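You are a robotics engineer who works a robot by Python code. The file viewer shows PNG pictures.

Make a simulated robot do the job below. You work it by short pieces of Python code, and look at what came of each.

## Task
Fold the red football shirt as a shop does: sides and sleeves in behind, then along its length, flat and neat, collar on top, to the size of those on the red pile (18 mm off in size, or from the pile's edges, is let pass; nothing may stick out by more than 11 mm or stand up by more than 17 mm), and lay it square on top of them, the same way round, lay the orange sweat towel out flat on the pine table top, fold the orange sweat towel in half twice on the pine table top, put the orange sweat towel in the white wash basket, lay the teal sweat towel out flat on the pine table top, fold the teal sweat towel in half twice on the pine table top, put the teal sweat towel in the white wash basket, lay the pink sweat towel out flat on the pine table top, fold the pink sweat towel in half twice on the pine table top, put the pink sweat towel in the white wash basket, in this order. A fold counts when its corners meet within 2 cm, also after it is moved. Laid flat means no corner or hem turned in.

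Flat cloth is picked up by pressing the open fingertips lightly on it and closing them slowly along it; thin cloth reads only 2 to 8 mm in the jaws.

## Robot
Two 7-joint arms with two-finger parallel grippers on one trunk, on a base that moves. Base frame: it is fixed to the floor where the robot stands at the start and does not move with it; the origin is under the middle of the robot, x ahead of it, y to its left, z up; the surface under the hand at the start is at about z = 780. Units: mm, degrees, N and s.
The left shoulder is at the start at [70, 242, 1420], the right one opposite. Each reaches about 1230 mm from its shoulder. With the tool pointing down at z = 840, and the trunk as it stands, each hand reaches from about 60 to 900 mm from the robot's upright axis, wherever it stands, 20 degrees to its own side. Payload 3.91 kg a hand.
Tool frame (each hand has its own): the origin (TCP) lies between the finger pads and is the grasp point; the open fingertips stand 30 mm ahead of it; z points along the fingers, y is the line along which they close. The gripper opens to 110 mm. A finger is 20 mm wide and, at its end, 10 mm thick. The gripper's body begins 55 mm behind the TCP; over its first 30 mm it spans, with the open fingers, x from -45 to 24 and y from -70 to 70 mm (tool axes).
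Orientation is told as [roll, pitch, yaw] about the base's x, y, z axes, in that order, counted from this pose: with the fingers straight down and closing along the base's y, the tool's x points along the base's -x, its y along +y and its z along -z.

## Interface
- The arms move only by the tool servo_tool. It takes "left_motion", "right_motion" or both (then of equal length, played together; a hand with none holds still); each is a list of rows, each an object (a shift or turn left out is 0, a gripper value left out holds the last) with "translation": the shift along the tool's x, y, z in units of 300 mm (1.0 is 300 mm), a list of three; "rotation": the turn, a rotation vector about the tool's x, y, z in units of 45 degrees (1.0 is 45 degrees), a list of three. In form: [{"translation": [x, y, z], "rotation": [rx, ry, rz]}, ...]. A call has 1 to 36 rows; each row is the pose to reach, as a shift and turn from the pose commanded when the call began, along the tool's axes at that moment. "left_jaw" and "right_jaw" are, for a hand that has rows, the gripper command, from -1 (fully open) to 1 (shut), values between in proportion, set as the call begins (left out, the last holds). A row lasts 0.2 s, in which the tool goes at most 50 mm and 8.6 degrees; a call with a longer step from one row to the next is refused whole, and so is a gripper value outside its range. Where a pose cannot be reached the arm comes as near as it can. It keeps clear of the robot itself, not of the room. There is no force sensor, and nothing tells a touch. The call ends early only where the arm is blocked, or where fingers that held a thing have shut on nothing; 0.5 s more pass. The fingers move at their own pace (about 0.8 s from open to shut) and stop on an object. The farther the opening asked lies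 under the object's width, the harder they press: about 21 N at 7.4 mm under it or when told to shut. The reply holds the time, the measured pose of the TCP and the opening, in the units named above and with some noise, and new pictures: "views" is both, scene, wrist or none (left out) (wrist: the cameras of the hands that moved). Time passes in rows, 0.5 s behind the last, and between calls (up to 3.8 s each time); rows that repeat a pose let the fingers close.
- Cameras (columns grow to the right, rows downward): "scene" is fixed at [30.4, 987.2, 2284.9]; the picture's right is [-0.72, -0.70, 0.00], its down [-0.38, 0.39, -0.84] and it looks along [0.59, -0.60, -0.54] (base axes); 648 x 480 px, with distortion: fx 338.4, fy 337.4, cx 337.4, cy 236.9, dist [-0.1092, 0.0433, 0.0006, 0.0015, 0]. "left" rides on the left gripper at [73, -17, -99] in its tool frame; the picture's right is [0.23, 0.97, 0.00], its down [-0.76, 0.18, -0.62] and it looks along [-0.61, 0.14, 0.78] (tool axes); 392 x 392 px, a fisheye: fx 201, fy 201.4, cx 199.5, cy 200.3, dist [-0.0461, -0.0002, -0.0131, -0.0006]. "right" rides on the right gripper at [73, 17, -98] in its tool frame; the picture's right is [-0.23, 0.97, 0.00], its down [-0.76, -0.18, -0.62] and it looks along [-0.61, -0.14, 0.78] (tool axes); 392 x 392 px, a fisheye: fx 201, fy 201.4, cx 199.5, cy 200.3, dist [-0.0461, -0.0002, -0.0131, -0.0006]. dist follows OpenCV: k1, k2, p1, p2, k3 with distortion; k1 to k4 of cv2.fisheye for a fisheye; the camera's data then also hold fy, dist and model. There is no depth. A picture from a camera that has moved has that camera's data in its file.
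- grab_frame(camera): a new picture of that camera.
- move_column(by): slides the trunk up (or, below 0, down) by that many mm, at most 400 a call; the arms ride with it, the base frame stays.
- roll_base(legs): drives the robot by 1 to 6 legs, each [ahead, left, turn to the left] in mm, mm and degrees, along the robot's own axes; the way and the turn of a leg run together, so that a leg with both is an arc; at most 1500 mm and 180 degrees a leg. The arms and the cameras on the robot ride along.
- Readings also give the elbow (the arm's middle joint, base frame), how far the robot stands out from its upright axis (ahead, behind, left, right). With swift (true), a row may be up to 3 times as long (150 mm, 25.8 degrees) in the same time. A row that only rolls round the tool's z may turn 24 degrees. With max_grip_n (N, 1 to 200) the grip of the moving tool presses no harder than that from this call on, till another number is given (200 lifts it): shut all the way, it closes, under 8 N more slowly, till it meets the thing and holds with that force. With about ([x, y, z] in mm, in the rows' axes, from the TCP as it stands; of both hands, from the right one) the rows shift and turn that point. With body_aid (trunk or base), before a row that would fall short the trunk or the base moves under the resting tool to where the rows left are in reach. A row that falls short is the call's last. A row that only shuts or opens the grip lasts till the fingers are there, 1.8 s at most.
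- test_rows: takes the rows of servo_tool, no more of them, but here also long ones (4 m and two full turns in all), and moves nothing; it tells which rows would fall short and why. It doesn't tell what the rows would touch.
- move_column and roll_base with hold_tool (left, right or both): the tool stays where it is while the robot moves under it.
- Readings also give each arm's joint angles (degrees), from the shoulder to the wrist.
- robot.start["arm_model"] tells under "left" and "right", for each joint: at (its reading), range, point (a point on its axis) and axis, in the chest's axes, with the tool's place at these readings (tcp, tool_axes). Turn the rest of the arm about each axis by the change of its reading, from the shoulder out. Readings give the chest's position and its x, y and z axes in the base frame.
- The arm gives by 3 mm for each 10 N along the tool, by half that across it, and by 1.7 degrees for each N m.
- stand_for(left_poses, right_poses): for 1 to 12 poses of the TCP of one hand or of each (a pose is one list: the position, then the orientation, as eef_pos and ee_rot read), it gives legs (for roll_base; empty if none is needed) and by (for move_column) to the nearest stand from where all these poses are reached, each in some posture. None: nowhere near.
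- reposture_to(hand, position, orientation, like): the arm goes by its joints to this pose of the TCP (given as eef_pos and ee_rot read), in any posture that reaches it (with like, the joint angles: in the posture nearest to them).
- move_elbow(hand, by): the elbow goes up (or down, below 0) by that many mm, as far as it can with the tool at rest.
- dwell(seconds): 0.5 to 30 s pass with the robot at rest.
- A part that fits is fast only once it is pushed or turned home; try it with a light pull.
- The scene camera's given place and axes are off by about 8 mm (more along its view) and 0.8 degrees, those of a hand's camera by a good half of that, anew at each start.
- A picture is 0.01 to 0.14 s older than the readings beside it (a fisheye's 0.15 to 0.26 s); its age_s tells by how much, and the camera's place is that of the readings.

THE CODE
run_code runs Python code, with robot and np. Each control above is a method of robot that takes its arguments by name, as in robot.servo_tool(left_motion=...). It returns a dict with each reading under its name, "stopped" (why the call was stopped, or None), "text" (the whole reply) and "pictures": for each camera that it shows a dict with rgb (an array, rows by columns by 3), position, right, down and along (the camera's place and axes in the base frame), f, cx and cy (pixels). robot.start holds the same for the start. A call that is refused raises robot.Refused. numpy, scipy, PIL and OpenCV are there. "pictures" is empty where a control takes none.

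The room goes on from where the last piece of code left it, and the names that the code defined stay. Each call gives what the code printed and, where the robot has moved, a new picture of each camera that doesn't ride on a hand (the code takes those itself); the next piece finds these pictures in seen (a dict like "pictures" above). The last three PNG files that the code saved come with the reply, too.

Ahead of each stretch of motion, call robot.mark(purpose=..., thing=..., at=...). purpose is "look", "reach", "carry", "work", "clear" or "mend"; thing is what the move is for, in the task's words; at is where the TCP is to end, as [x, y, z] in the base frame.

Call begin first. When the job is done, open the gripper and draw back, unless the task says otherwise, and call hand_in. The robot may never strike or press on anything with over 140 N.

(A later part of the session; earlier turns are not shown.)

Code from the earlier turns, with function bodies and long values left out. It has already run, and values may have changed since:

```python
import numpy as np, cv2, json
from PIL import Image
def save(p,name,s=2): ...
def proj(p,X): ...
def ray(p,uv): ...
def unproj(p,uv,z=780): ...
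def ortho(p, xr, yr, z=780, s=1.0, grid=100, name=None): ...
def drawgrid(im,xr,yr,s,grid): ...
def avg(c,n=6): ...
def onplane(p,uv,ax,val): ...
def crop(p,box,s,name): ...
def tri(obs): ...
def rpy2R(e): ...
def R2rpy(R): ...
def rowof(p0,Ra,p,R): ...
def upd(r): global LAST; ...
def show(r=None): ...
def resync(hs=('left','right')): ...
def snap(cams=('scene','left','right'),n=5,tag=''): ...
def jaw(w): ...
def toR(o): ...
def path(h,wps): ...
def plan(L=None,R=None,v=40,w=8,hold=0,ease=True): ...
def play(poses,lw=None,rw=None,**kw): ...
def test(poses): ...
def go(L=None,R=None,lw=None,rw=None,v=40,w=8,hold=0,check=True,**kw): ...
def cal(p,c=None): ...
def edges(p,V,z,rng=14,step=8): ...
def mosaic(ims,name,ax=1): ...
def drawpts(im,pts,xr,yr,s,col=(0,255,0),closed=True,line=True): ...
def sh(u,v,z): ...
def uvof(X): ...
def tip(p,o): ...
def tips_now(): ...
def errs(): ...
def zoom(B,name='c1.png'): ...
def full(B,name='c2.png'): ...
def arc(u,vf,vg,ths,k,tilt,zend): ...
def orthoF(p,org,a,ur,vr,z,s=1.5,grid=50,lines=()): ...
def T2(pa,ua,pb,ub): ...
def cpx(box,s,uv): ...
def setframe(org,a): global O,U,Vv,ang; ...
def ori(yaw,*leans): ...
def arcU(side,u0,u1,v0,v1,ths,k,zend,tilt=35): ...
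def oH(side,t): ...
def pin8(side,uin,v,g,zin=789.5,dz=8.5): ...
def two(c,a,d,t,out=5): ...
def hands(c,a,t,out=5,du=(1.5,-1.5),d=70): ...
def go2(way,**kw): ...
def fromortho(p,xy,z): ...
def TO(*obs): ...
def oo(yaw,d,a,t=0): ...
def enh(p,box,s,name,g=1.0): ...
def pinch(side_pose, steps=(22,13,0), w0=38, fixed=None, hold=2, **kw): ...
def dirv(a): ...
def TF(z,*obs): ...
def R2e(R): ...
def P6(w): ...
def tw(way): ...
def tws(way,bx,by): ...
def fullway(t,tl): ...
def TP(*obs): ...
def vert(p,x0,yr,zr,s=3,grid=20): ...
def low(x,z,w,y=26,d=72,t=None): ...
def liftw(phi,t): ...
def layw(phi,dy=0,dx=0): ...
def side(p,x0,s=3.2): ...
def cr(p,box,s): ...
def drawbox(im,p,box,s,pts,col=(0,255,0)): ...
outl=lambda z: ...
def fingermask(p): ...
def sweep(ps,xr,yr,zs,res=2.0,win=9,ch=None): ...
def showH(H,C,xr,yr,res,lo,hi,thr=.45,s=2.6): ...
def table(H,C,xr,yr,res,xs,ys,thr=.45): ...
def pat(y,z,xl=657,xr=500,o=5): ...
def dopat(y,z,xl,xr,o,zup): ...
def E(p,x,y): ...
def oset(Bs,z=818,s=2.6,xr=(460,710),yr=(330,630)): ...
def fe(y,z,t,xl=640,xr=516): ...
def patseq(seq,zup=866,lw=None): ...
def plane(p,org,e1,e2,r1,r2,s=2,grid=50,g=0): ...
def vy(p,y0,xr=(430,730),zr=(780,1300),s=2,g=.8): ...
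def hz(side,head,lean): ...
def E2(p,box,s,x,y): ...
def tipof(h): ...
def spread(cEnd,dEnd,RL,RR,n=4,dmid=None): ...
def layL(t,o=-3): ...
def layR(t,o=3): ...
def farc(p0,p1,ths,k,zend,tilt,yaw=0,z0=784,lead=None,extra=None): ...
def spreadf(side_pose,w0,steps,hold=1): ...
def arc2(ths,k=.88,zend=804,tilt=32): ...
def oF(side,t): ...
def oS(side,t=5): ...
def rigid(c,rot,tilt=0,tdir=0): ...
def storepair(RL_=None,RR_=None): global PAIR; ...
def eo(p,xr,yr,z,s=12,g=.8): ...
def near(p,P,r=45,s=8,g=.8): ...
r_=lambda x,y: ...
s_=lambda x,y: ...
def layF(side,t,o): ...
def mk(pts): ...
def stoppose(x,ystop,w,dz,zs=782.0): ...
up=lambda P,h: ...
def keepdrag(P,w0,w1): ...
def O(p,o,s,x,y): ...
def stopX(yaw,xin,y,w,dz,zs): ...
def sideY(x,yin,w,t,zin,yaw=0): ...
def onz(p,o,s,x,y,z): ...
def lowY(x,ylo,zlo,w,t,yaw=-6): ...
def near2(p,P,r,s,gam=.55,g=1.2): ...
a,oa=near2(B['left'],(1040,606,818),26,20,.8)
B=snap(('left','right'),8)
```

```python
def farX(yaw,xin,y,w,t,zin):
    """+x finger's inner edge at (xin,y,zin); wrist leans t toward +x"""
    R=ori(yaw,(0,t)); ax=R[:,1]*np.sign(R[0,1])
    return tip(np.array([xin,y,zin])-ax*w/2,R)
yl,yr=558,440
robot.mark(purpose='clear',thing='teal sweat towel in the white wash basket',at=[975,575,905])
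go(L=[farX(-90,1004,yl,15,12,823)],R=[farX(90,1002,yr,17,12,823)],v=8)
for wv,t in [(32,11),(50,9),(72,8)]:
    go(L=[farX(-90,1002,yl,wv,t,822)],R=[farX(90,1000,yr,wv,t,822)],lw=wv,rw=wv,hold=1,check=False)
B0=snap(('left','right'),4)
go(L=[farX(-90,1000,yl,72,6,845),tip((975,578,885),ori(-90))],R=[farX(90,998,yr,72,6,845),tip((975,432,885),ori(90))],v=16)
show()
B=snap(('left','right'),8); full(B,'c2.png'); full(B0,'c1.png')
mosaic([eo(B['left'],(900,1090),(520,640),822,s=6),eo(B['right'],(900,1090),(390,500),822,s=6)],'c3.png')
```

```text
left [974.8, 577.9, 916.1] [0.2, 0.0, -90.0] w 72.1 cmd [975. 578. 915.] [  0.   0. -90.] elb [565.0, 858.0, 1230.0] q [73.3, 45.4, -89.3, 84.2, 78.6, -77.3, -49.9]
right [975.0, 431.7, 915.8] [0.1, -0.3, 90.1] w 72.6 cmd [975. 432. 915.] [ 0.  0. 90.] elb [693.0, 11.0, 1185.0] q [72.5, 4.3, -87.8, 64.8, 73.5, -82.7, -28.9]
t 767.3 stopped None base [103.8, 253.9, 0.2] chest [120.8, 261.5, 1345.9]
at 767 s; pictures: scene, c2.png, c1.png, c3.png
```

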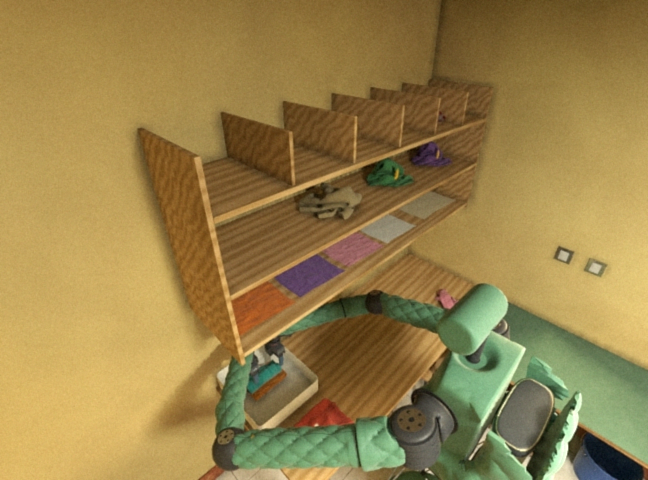

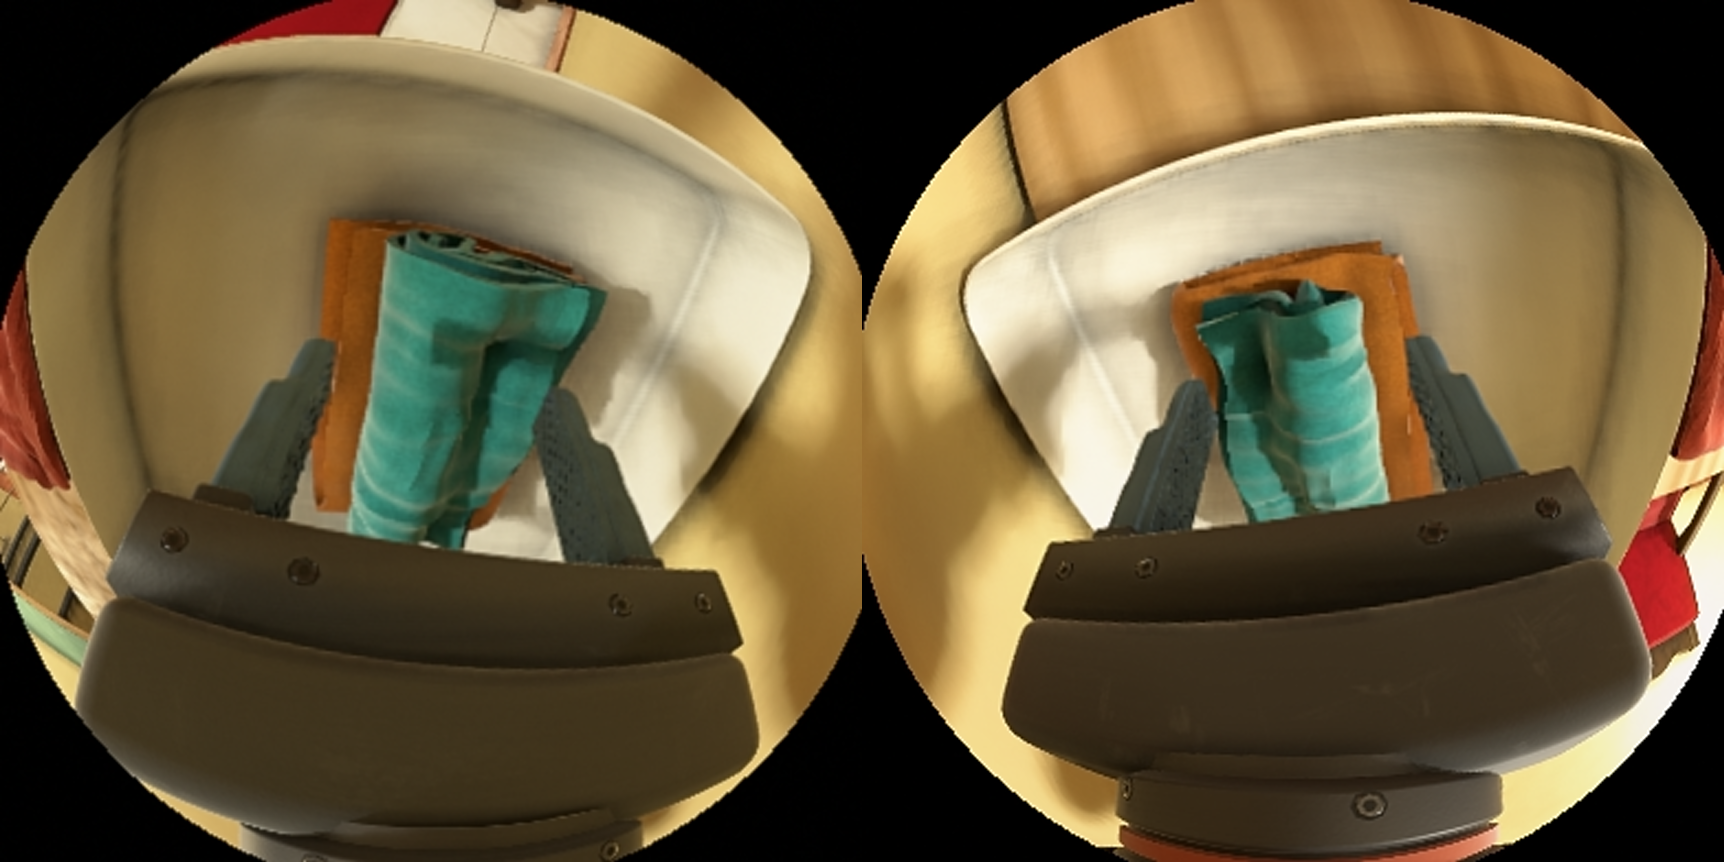

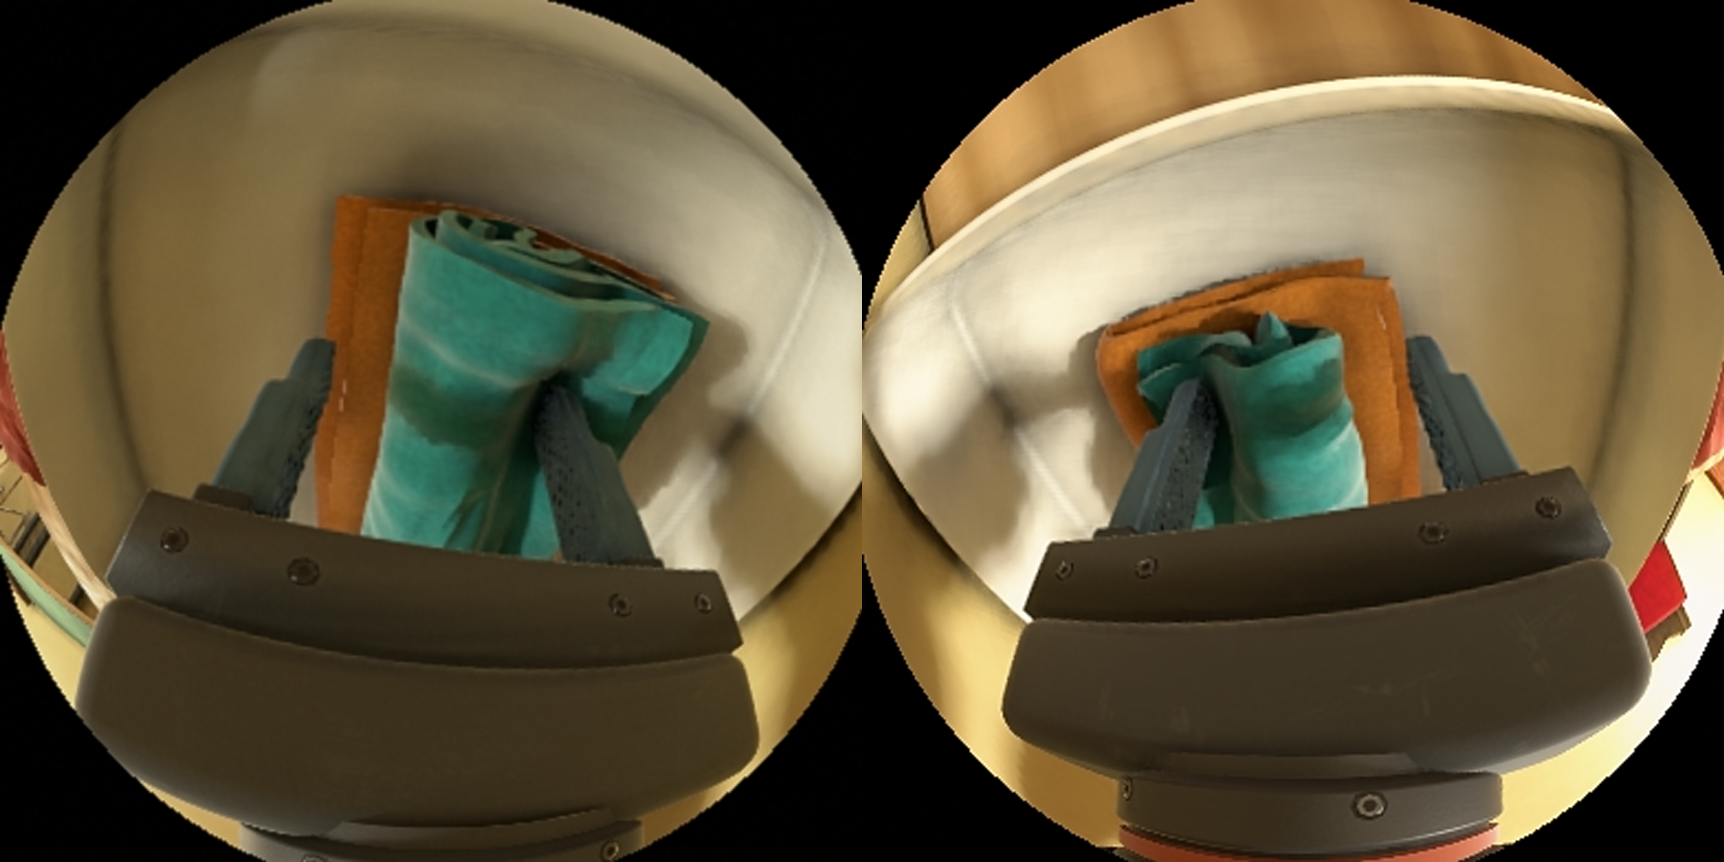

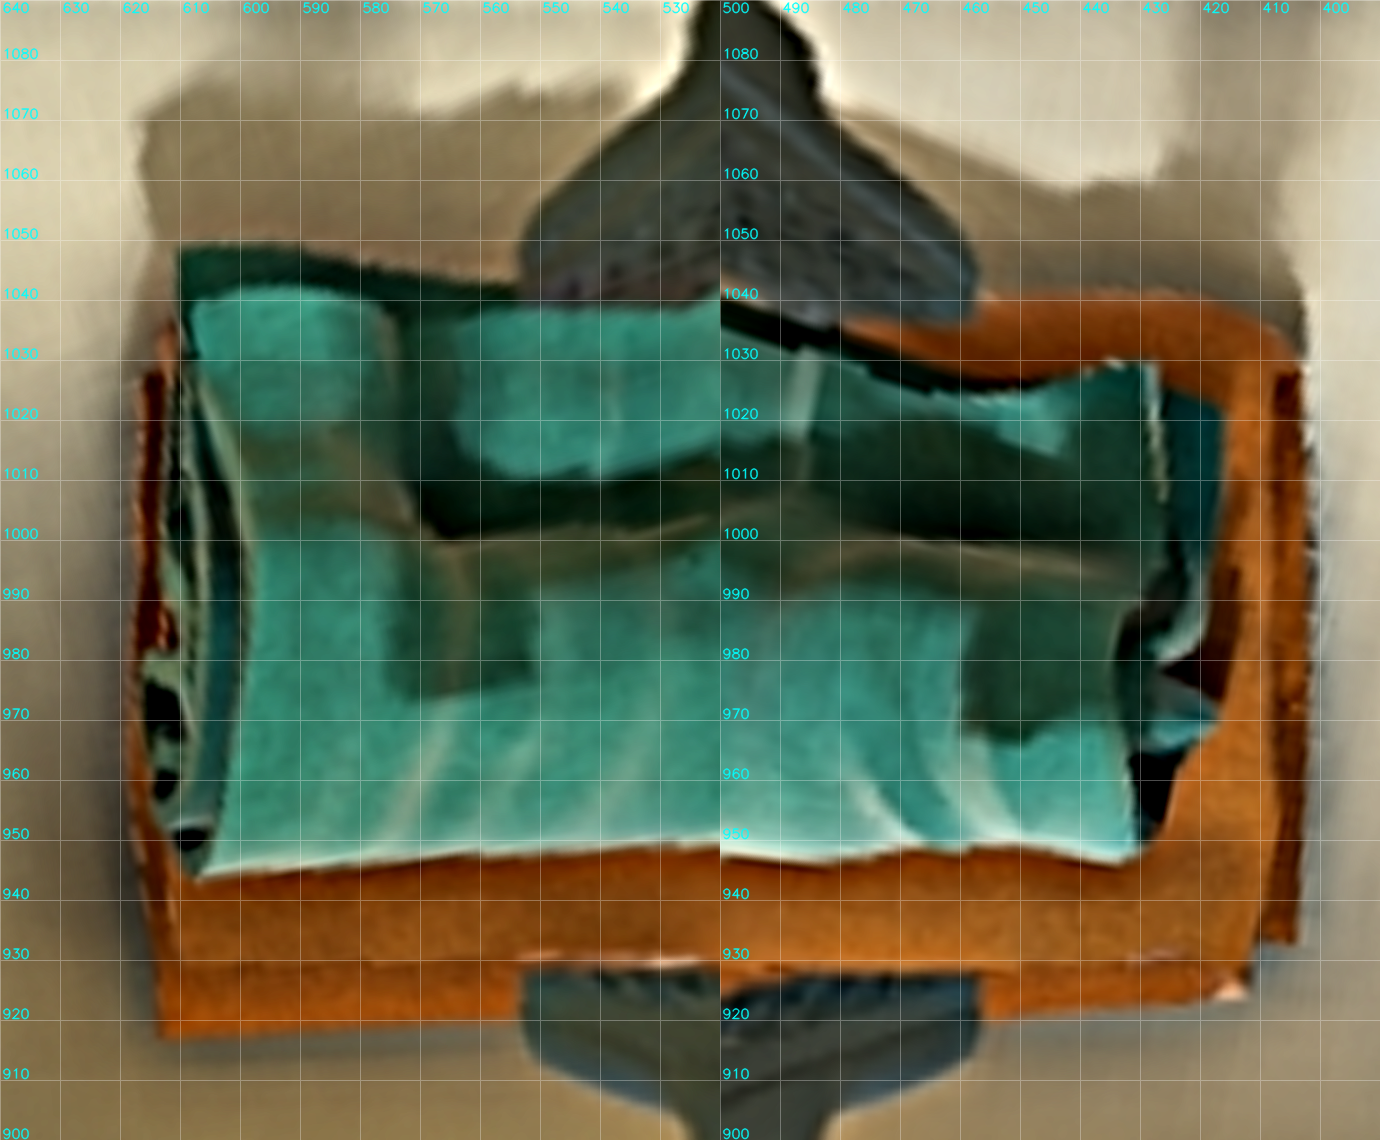

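```python
robot.mark(purpose='look',thing='teal sweat towel, its two ends',at=[990,600,893])
Bt=B
go(L=[tip((990,582,866),ori(-90,(90,38)))],R=[tip((975,446,868),ori(90,(-90,30)))],v=20,w=8)
show()
B=snap(('left','right'),12); full(B,'c2.png')
mosaic([plane(B['left'],[0,610,0],[1,0,0],[0,0,1],(910,1070),(785,865),8,grid=10,g=.8),plane(B['right'],[0,424,0],[1,0,0],[0,0,1],(910,1070),(785,865),8,grid=10,g=.8)],'c3.png',0)
```

```text
left [989.6, 600.8, 890.8] [0.2, -37.8, -89.9] w 72.1 cmd [990.  600.5 889.6] [ -0. -38. -90.] elb [517.0, 878.0, 1162.1] q [59.8, 48.0, -72.9, 73.0, 110.0, -65.9, -78.1]
right [974.8, 430.5, 895.0] [0.0, -29.9, 90.1] w 72.6 cmd [975. 431. 894.] [  0. -30.  90.] elb [656.0, -61.0, 1109.0] q [62.7, 11.8, -76.5, 70.3, 80.4, -62.9, -39.2]
t 769.0 stopped None base [103.9, 253.9, 0.2] chest [120.5, 261.4, 1346.6]
at 769 s; pictures: scene, c2.png, c3.png
```

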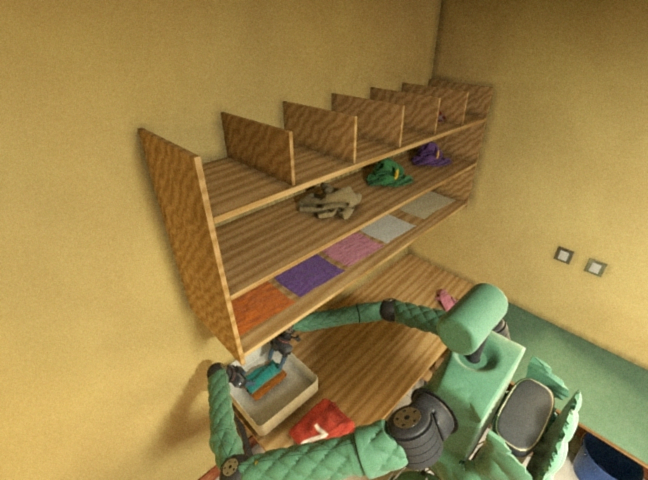

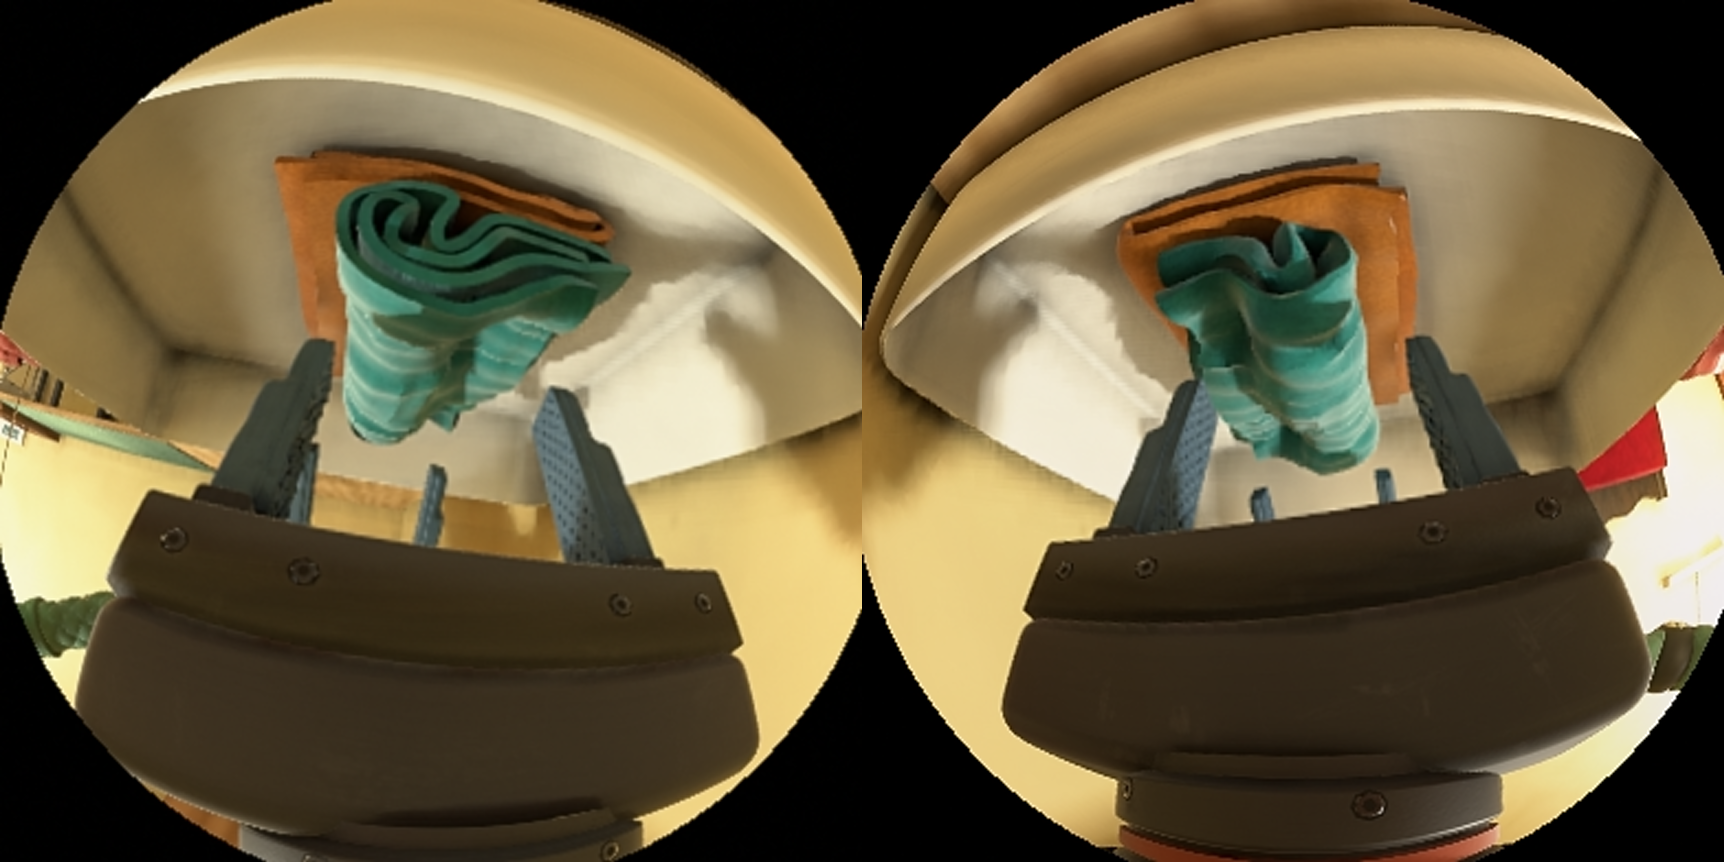

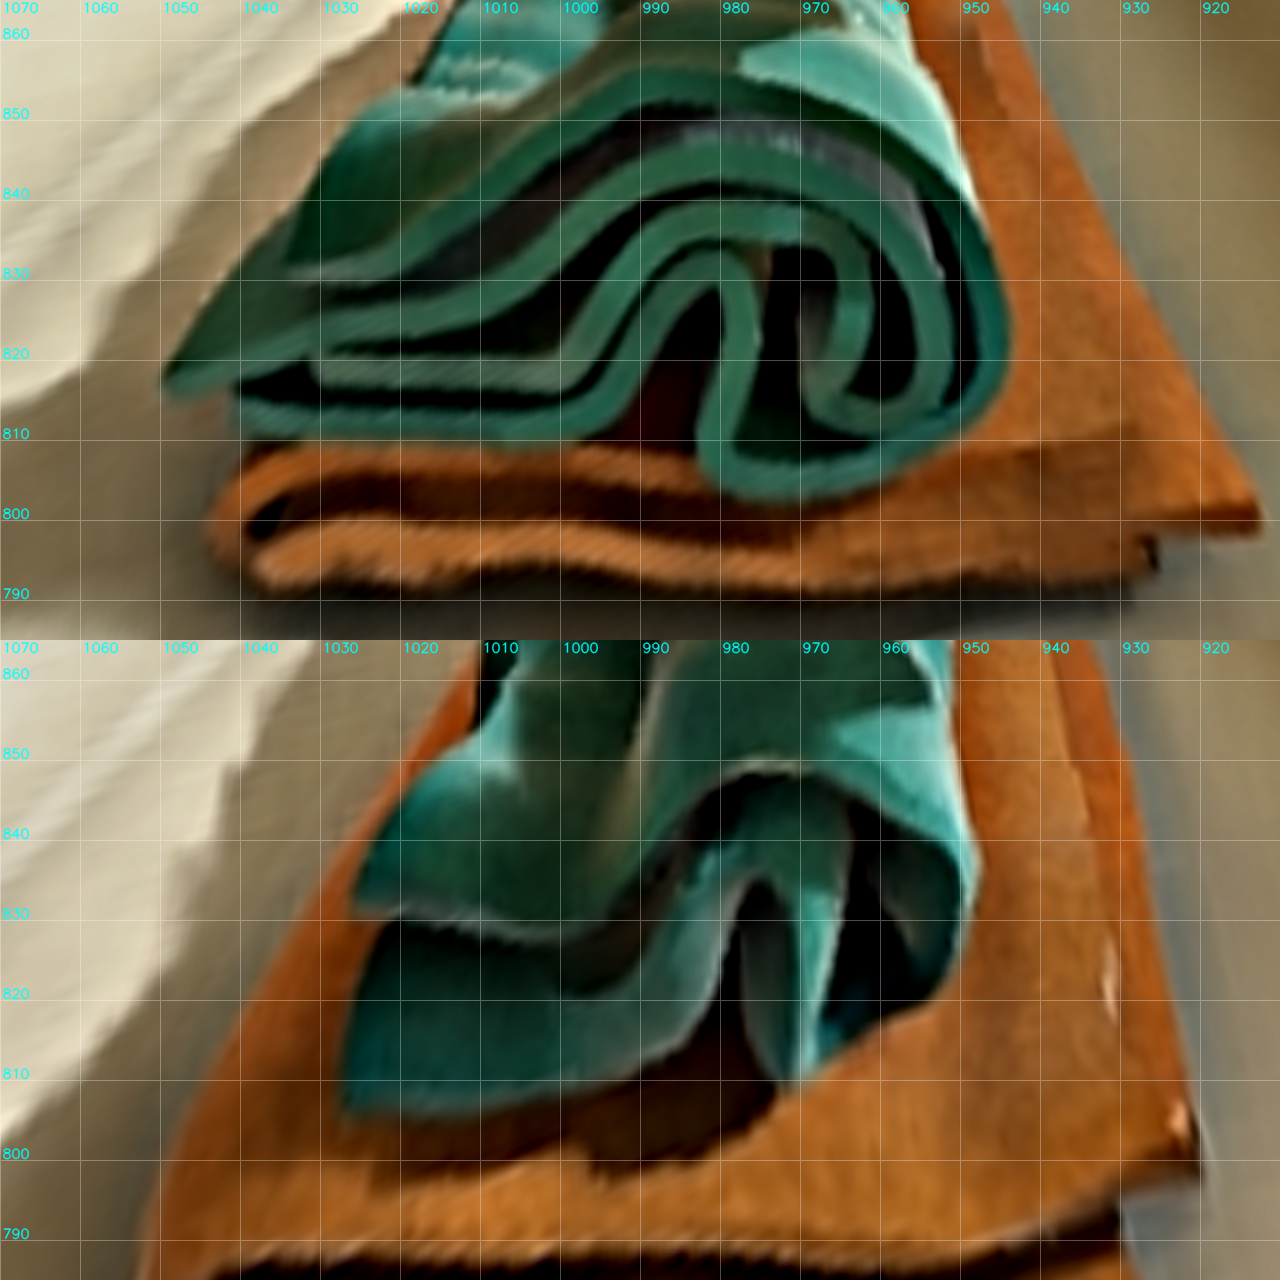

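```python
robot.mark(purpose='mend',thing='teal sweat towel, protruding corner',at=[1000,597,850])
go(L=[farX(-90,1054,597,110,5,868),farX(-90,1054.5,597,110,5,835),farX(-90,1054.5,597,110,5,812.5)],R=[farX(90,1001,448,64,7,872),farX(90,1001,448,64,7,868),farX(90,1001,448,64,7,864)],lw=110,rw=64,v=18,w=8)
B0=snap(('left',),5)
go(L=[farX(-90,1047,597,110,5,813.5),farX(-90,1039.5,597,110,5,816)],v=4,hold=1)
B1=snap(('left',),5)
go(L=[farX(-90,1045,597,110,5,822),farX(-90,1043,595,110,5,850),farX(-90,1030,590,110,6,868)],v=14)
show()
B=snap(('left','right'),8); full(B,'c2.png')
mosaic([eo(b['left'],(990,1070),(560,630),820,s=7) for b in (Bt,B0,B1,B)],'c3.png')
```

```text
left [978.3, 589.6, 904.5] [-5.9, 0.2, -89.8] w 109.9 cmd [978.4 590.  903.6] [ -6.   0. -90.] elb [576.0, 845.0, 1229.0] q [73.4, 43.6, -90.2, 79.1, 83.0, -80.9, -53.5]
right [972.4, 447.3, 898.8] [7.0, 0.0, 89.8] w 64.5 cmd [972.9 448.  897.7] [ 7.  0. 90.] elb [688.0, 46.0, 1174.0] q [70.9, 0.6, -86.3, 57.5, 77.5, -85.9, -32.9]
t 774.2 stopped None base [103.8, 253.9, 0.2] chest [121.1, 261.8, 1347.4]
at 774 s; pictures: scene, c2.png, c3.png
```

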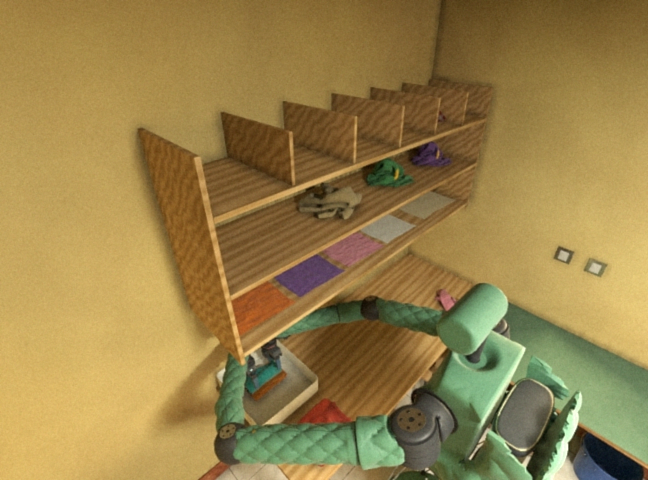

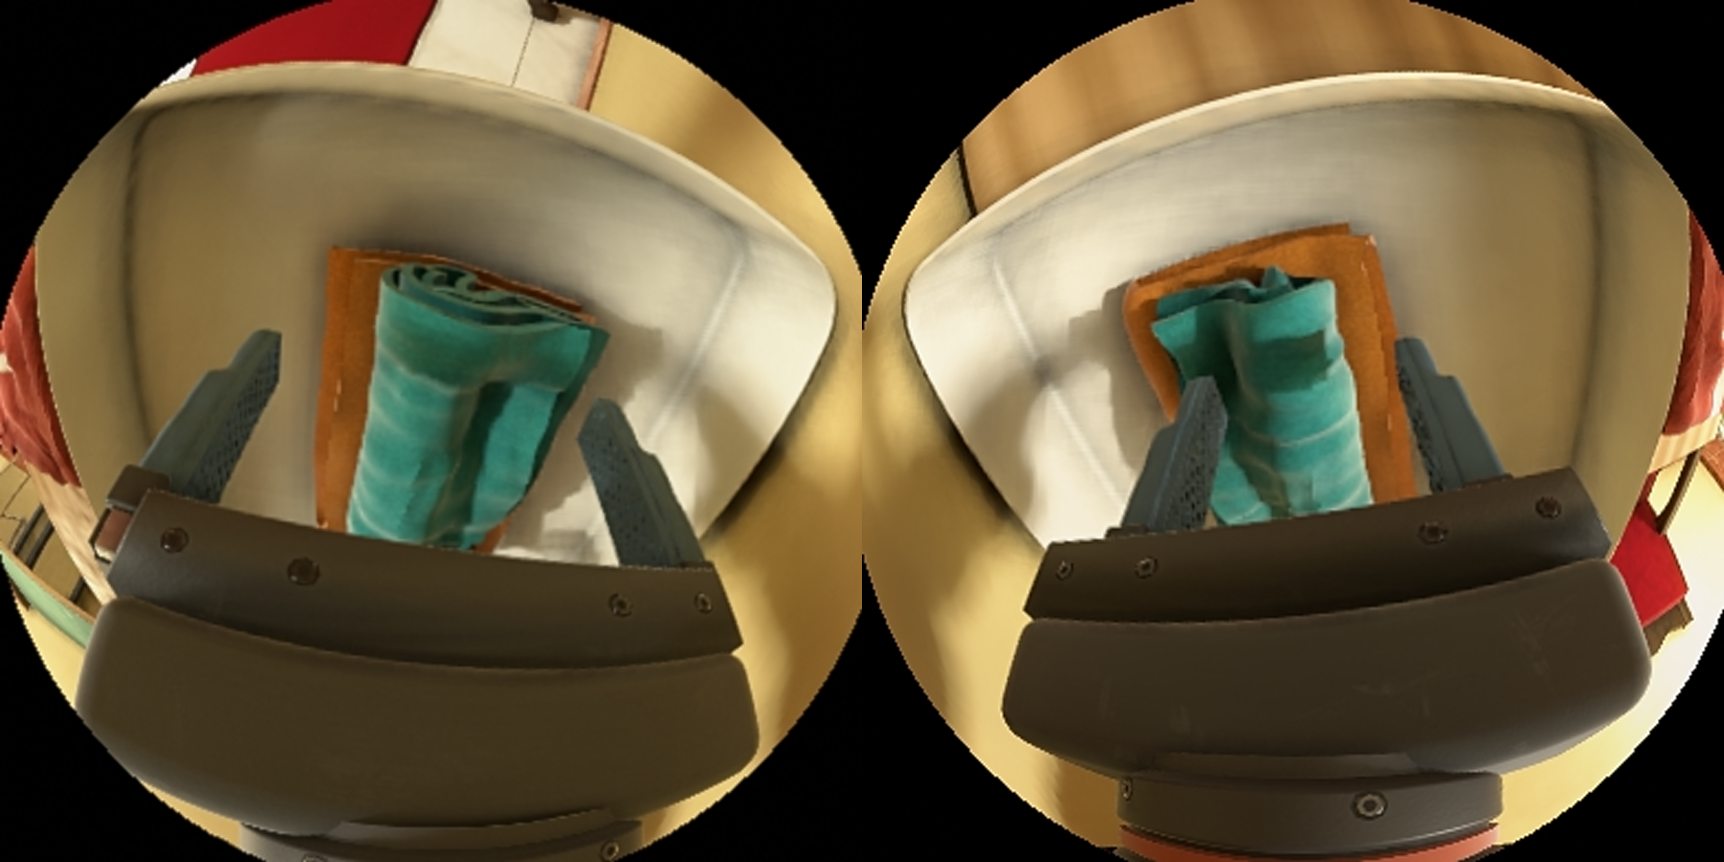

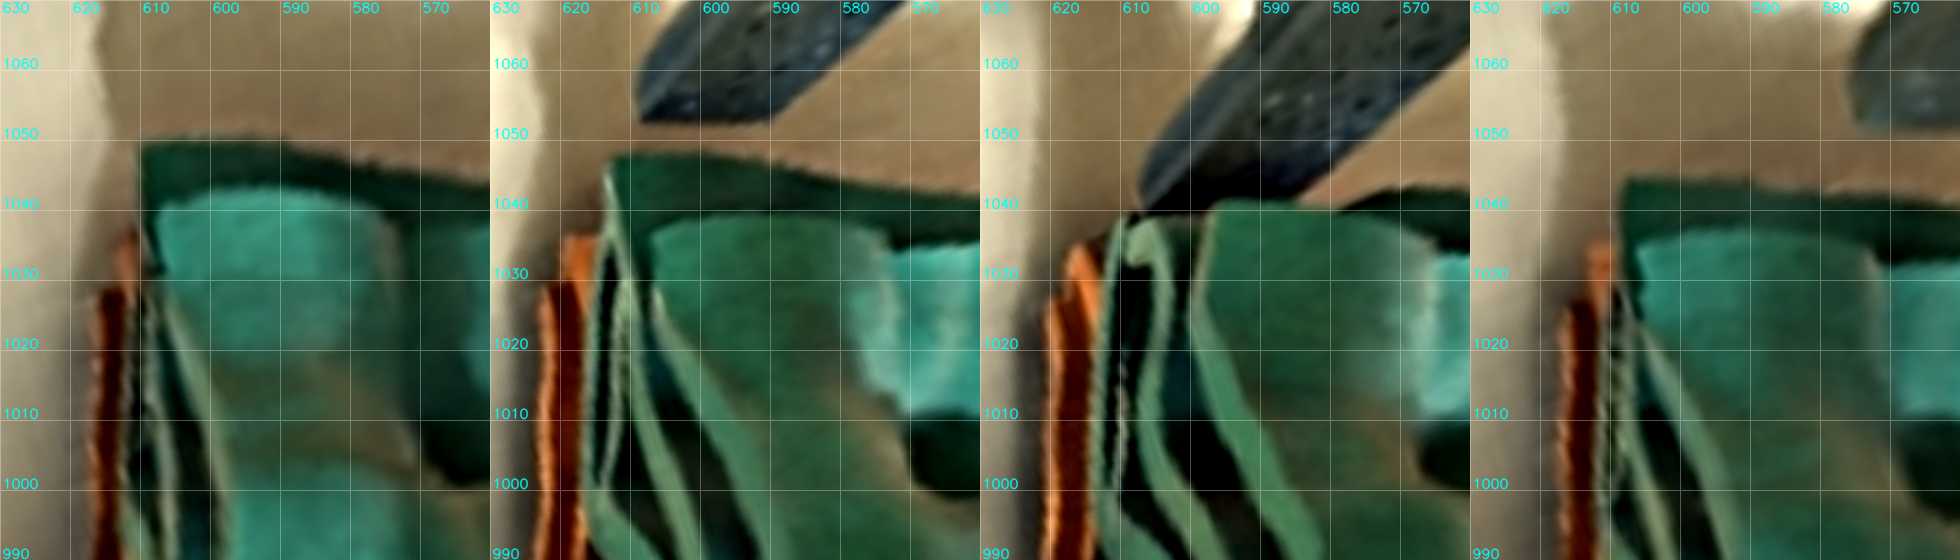

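```python
robot.mark(purpose='mend',thing='teal sweat towel, lay its fold out flat',at=[950,585,850])
yl,yr=584,449
go(L=[farX(-90,1003,yl,64,7,858),farX(-90,1002,yl,64,7,813)],R=[farX(90,1000,yr,64,7,848),farX(90,999,yr,64,7,813)],lw=64,rw=64,v=14,hold=1)
B0=snap(('left','right'),4); show()
for wv in (50,36,26):
    go(L=[farX(-90,1002,yl,wv,6,813)],R=[farX(90,999,yr,wv,6,813)],lw=wv,rw=wv,hold=1,check=False)
go(L=[farX(-90,1002,yl,19,6,813)],R=[farX(90,999,yr,19,6,813)],lw=0,rw=0,hold=2,check=False)
show()
B=snap(('left','right'),6); full(B,'c2.png'); full(B0,'c1.png')
mosaic([eo(B['left'],(900,1070),(540,640),820,s=6),eo(B['right'],(900,1070),(390,480),820,s=6)],'c3.png')
```

```text
left [974.1, 584.0, 848.7] [-6.9, 0.3, -89.7] w 63.5 cmd [973.9 584.  846.7] [ -7.   0. -90.] elb [581.0, 830.0, 1205.0] q [70.9, 41.5, -91.8, 75.8, 82.7, -77.9, -54.4]
right [970.6, 448.7, 849.3] [6.8, -0.1, 89.9] w 64.5 cmd [970.9 449.  846.7] [ 7.  0. 90.] elb [680.0, 59.0, 1153.0] q [68.8, -0.9, -88.1, 53.8, 76.7, -82.6, -34.7]
t 775.8 stopped None base [103.8, 253.9, 0.2] chest [120.3, 261.6, 1346.2]
left [995.9, 583.8, 846.1] [-6.1, -0.1, -90.0] w 18.6 cmd [995.7 584.  843.8] [ -6.   0. -90.] elb [591.0, 816.0, 1201.0] q [70.7, 39.7, -91.1, 72.0, 82.7, -77.4, -56.8]
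right [992.3, 449.3, 846.3] [6.1, 0.1, 89.8] w 19.4 cmd [992.7 449.  843.8] [ 6.  0. 90.] elb [678.0, 79.0, 1155.0] q [69.0, -3.0, -87.6, 48.5, 76.3, -82.0, -37.7]
t 780.0 stopped None base [103.9, 253.9, 0.2] chest [120.5, 261.4, 1346.1]
at 780 s; pictures: scene, c2.png, c1.png, c3.png
```

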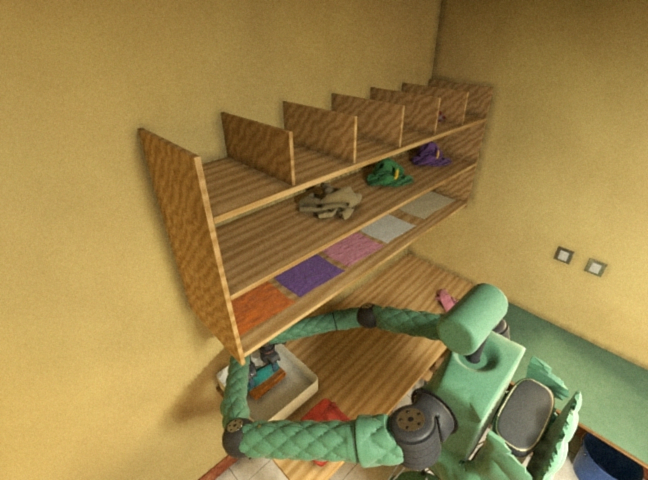

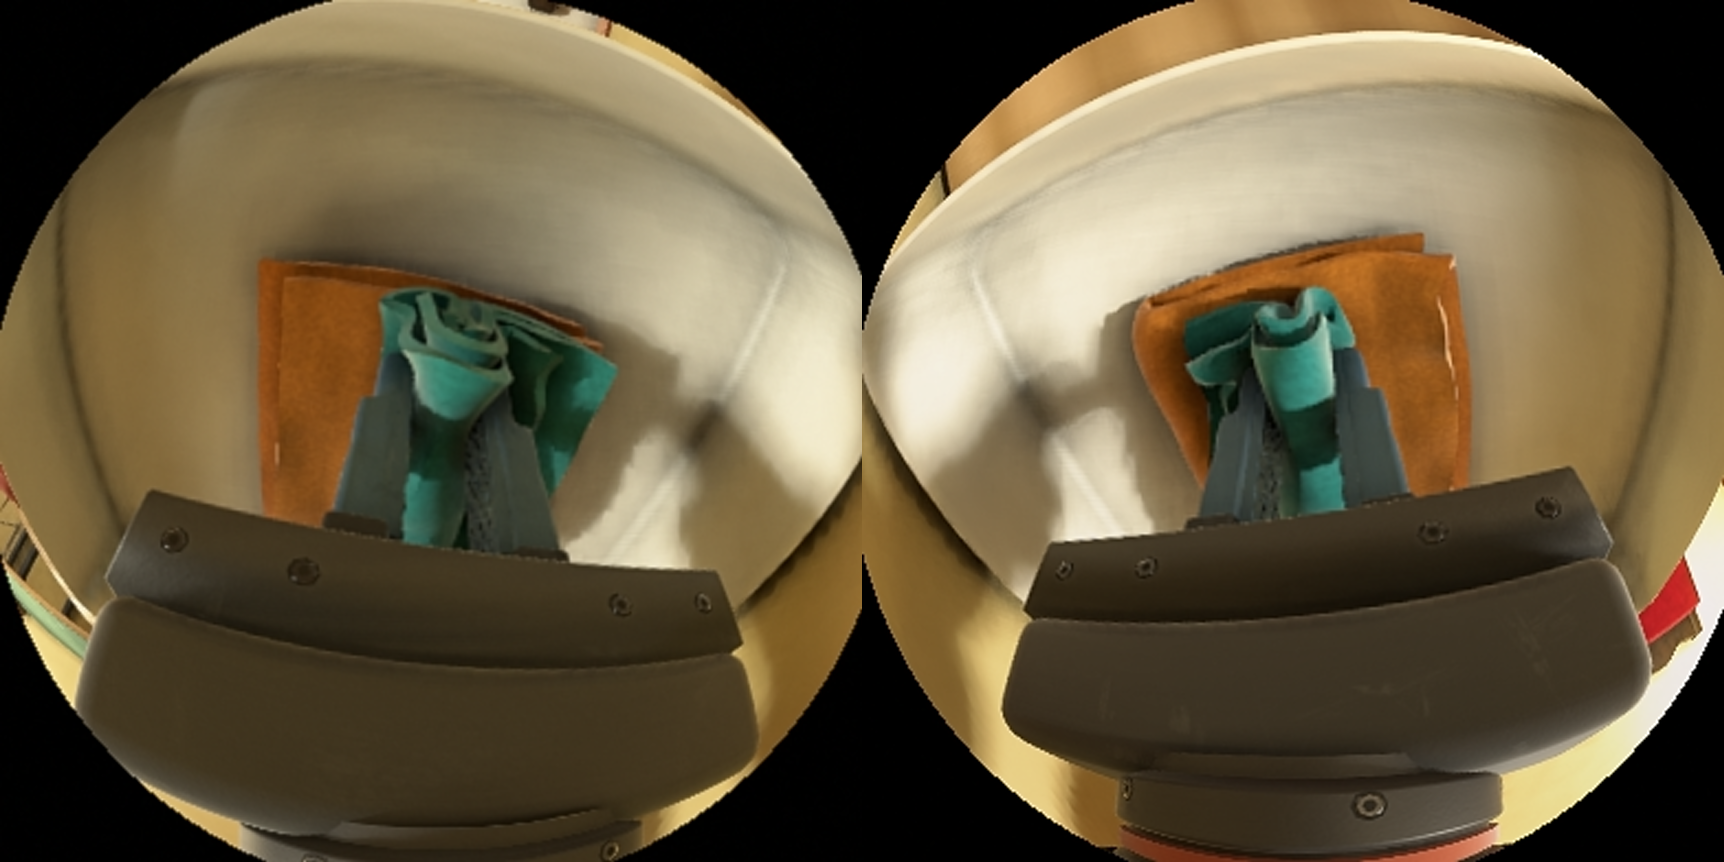

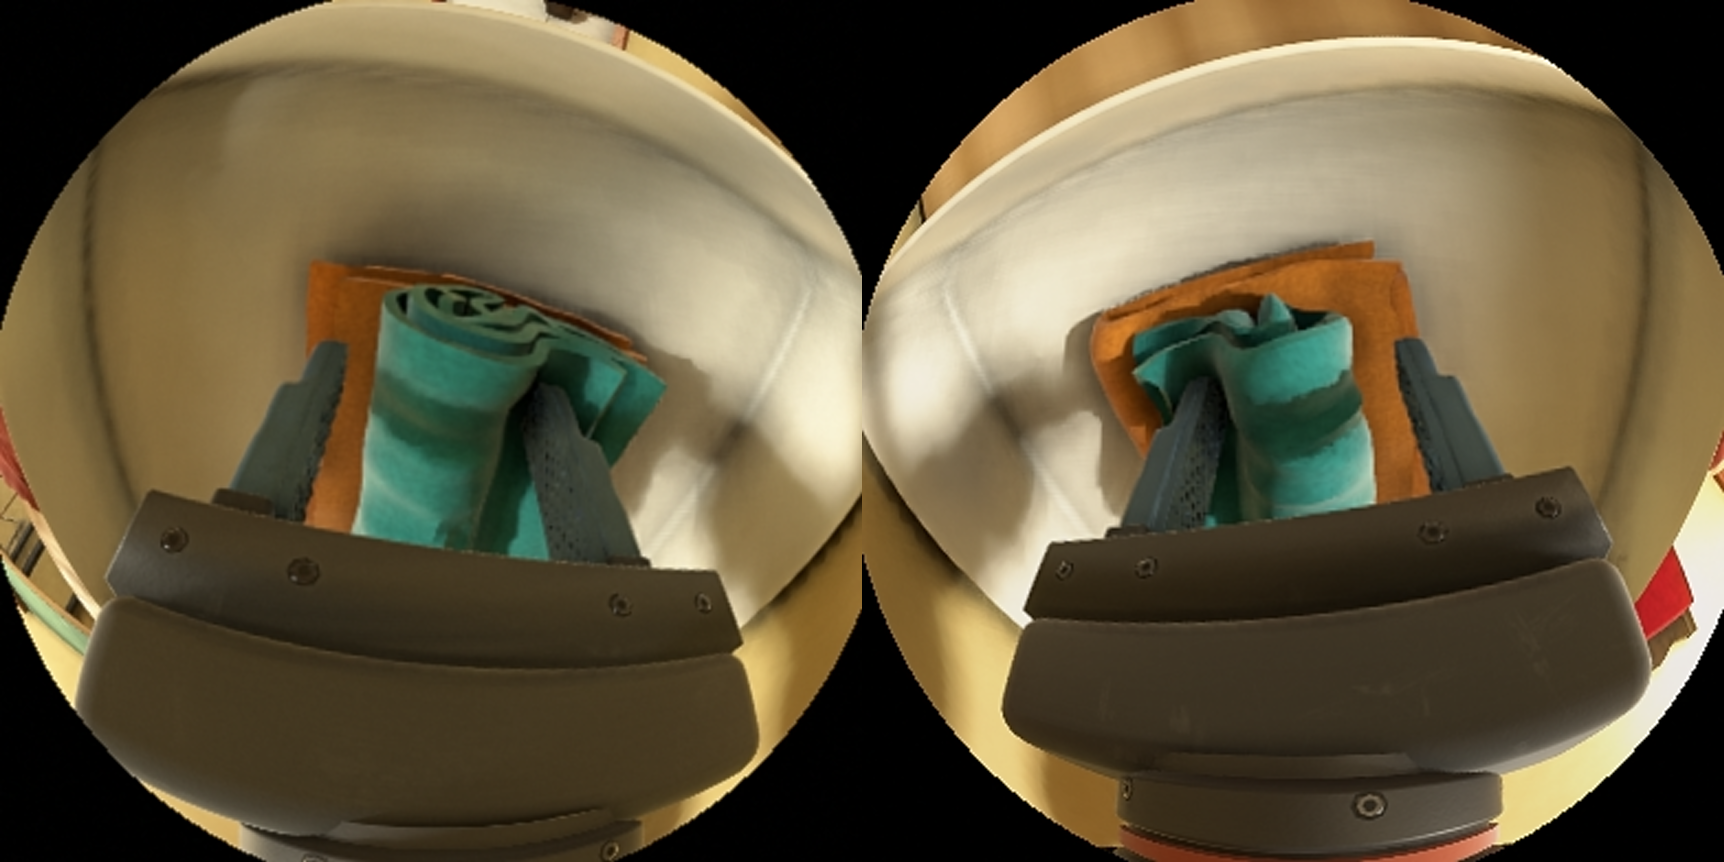

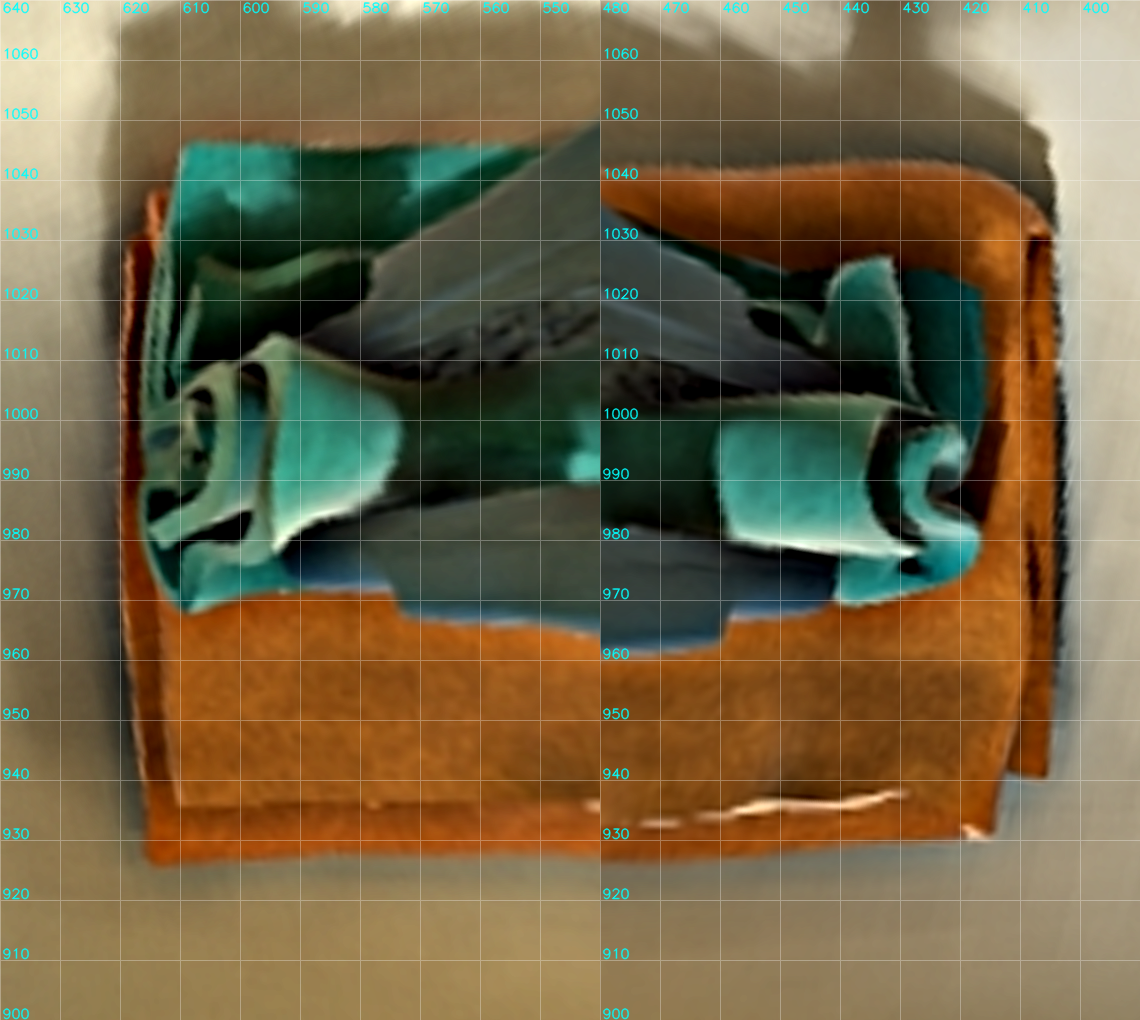

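```python
go(L=[farX(-90,1042,yl,19,0,815)],R=[farX(90,1039,yr,19,0,815)],v=12,hold=1)
B0=snap(('left','right'),4); show()
go(L=[farX(-90,1038,yl,19,2,836),farX(-90,1012,yl,19,5,842),farX(-90,994,yl,19,9,832),farX(-90,986,yl,19,11,820)],
   R=[farX(90,1036,yr,19,2,836),farX(90,1012,yr,19,5,842),farX(90,996,yr,19,9,832),farX(90,989,yr,19,11,820)],v=12,w=4,hold=1)
show()
B=snap(('left','right'),6); full(B,'c2.png'); full(B0,'c1.png')
mosaic([eo(B['left'],(920,1110),(540,640),815,s=6),eo(B['right'],(920,1110),(390,480),815,s=6)],'c3.png')
```

```text
left [1032.4, 583.7, 846.6] [-0.4, 0.0, -90.2] w 18.6 cmd [1032.5  584.   845. ] [  0.   0. -90.] elb [601.0, 803.0, 1202.0] q [71.3, 38.0, -91.2, 68.7, 80.2, -72.7, -57.8]
right [1029.3, 449.2, 846.6] [0.5, -0.1, 90.0] w 19.2 cmd [1029.5  449.   845. ] [ 0.  0. 90.] elb [678.0, 97.0, 1162.0] q [69.6, -4.9, -87.8, 43.5, 73.0, -77.8, -40.2]
t 781.7 stopped None base [103.8, 253.9, 0.2] chest [120.6, 261.7, 1345.8]
left [982.6, 583.8, 853.0] [-10.7, 0.0, -90.1] w 18.1 cmd [982.4 584.  851.3] [-11.   0. -90.] elb [591.0, 816.0, 1202.0] q [70.7, 39.7, -90.5, 72.1, 85.0, -81.9, -57.3]
right [985.7, 448.9, 852.6] [11.0, 0.0, 89.9] w 18.9 cmd [985.4 449.  851.3] [11.  0. 90.] elb [677.0, 86.0, 1155.0] q [68.7, -3.7, -85.9, 46.7, 78.9, -85.7, -39.7]
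t 783.8 stopped None base [103.9, 253.9, 0.2] chest [121.3, 261.7, 1346.8]
at 784 s; pictures: scene, c2.png, c1.png, c3.png
```

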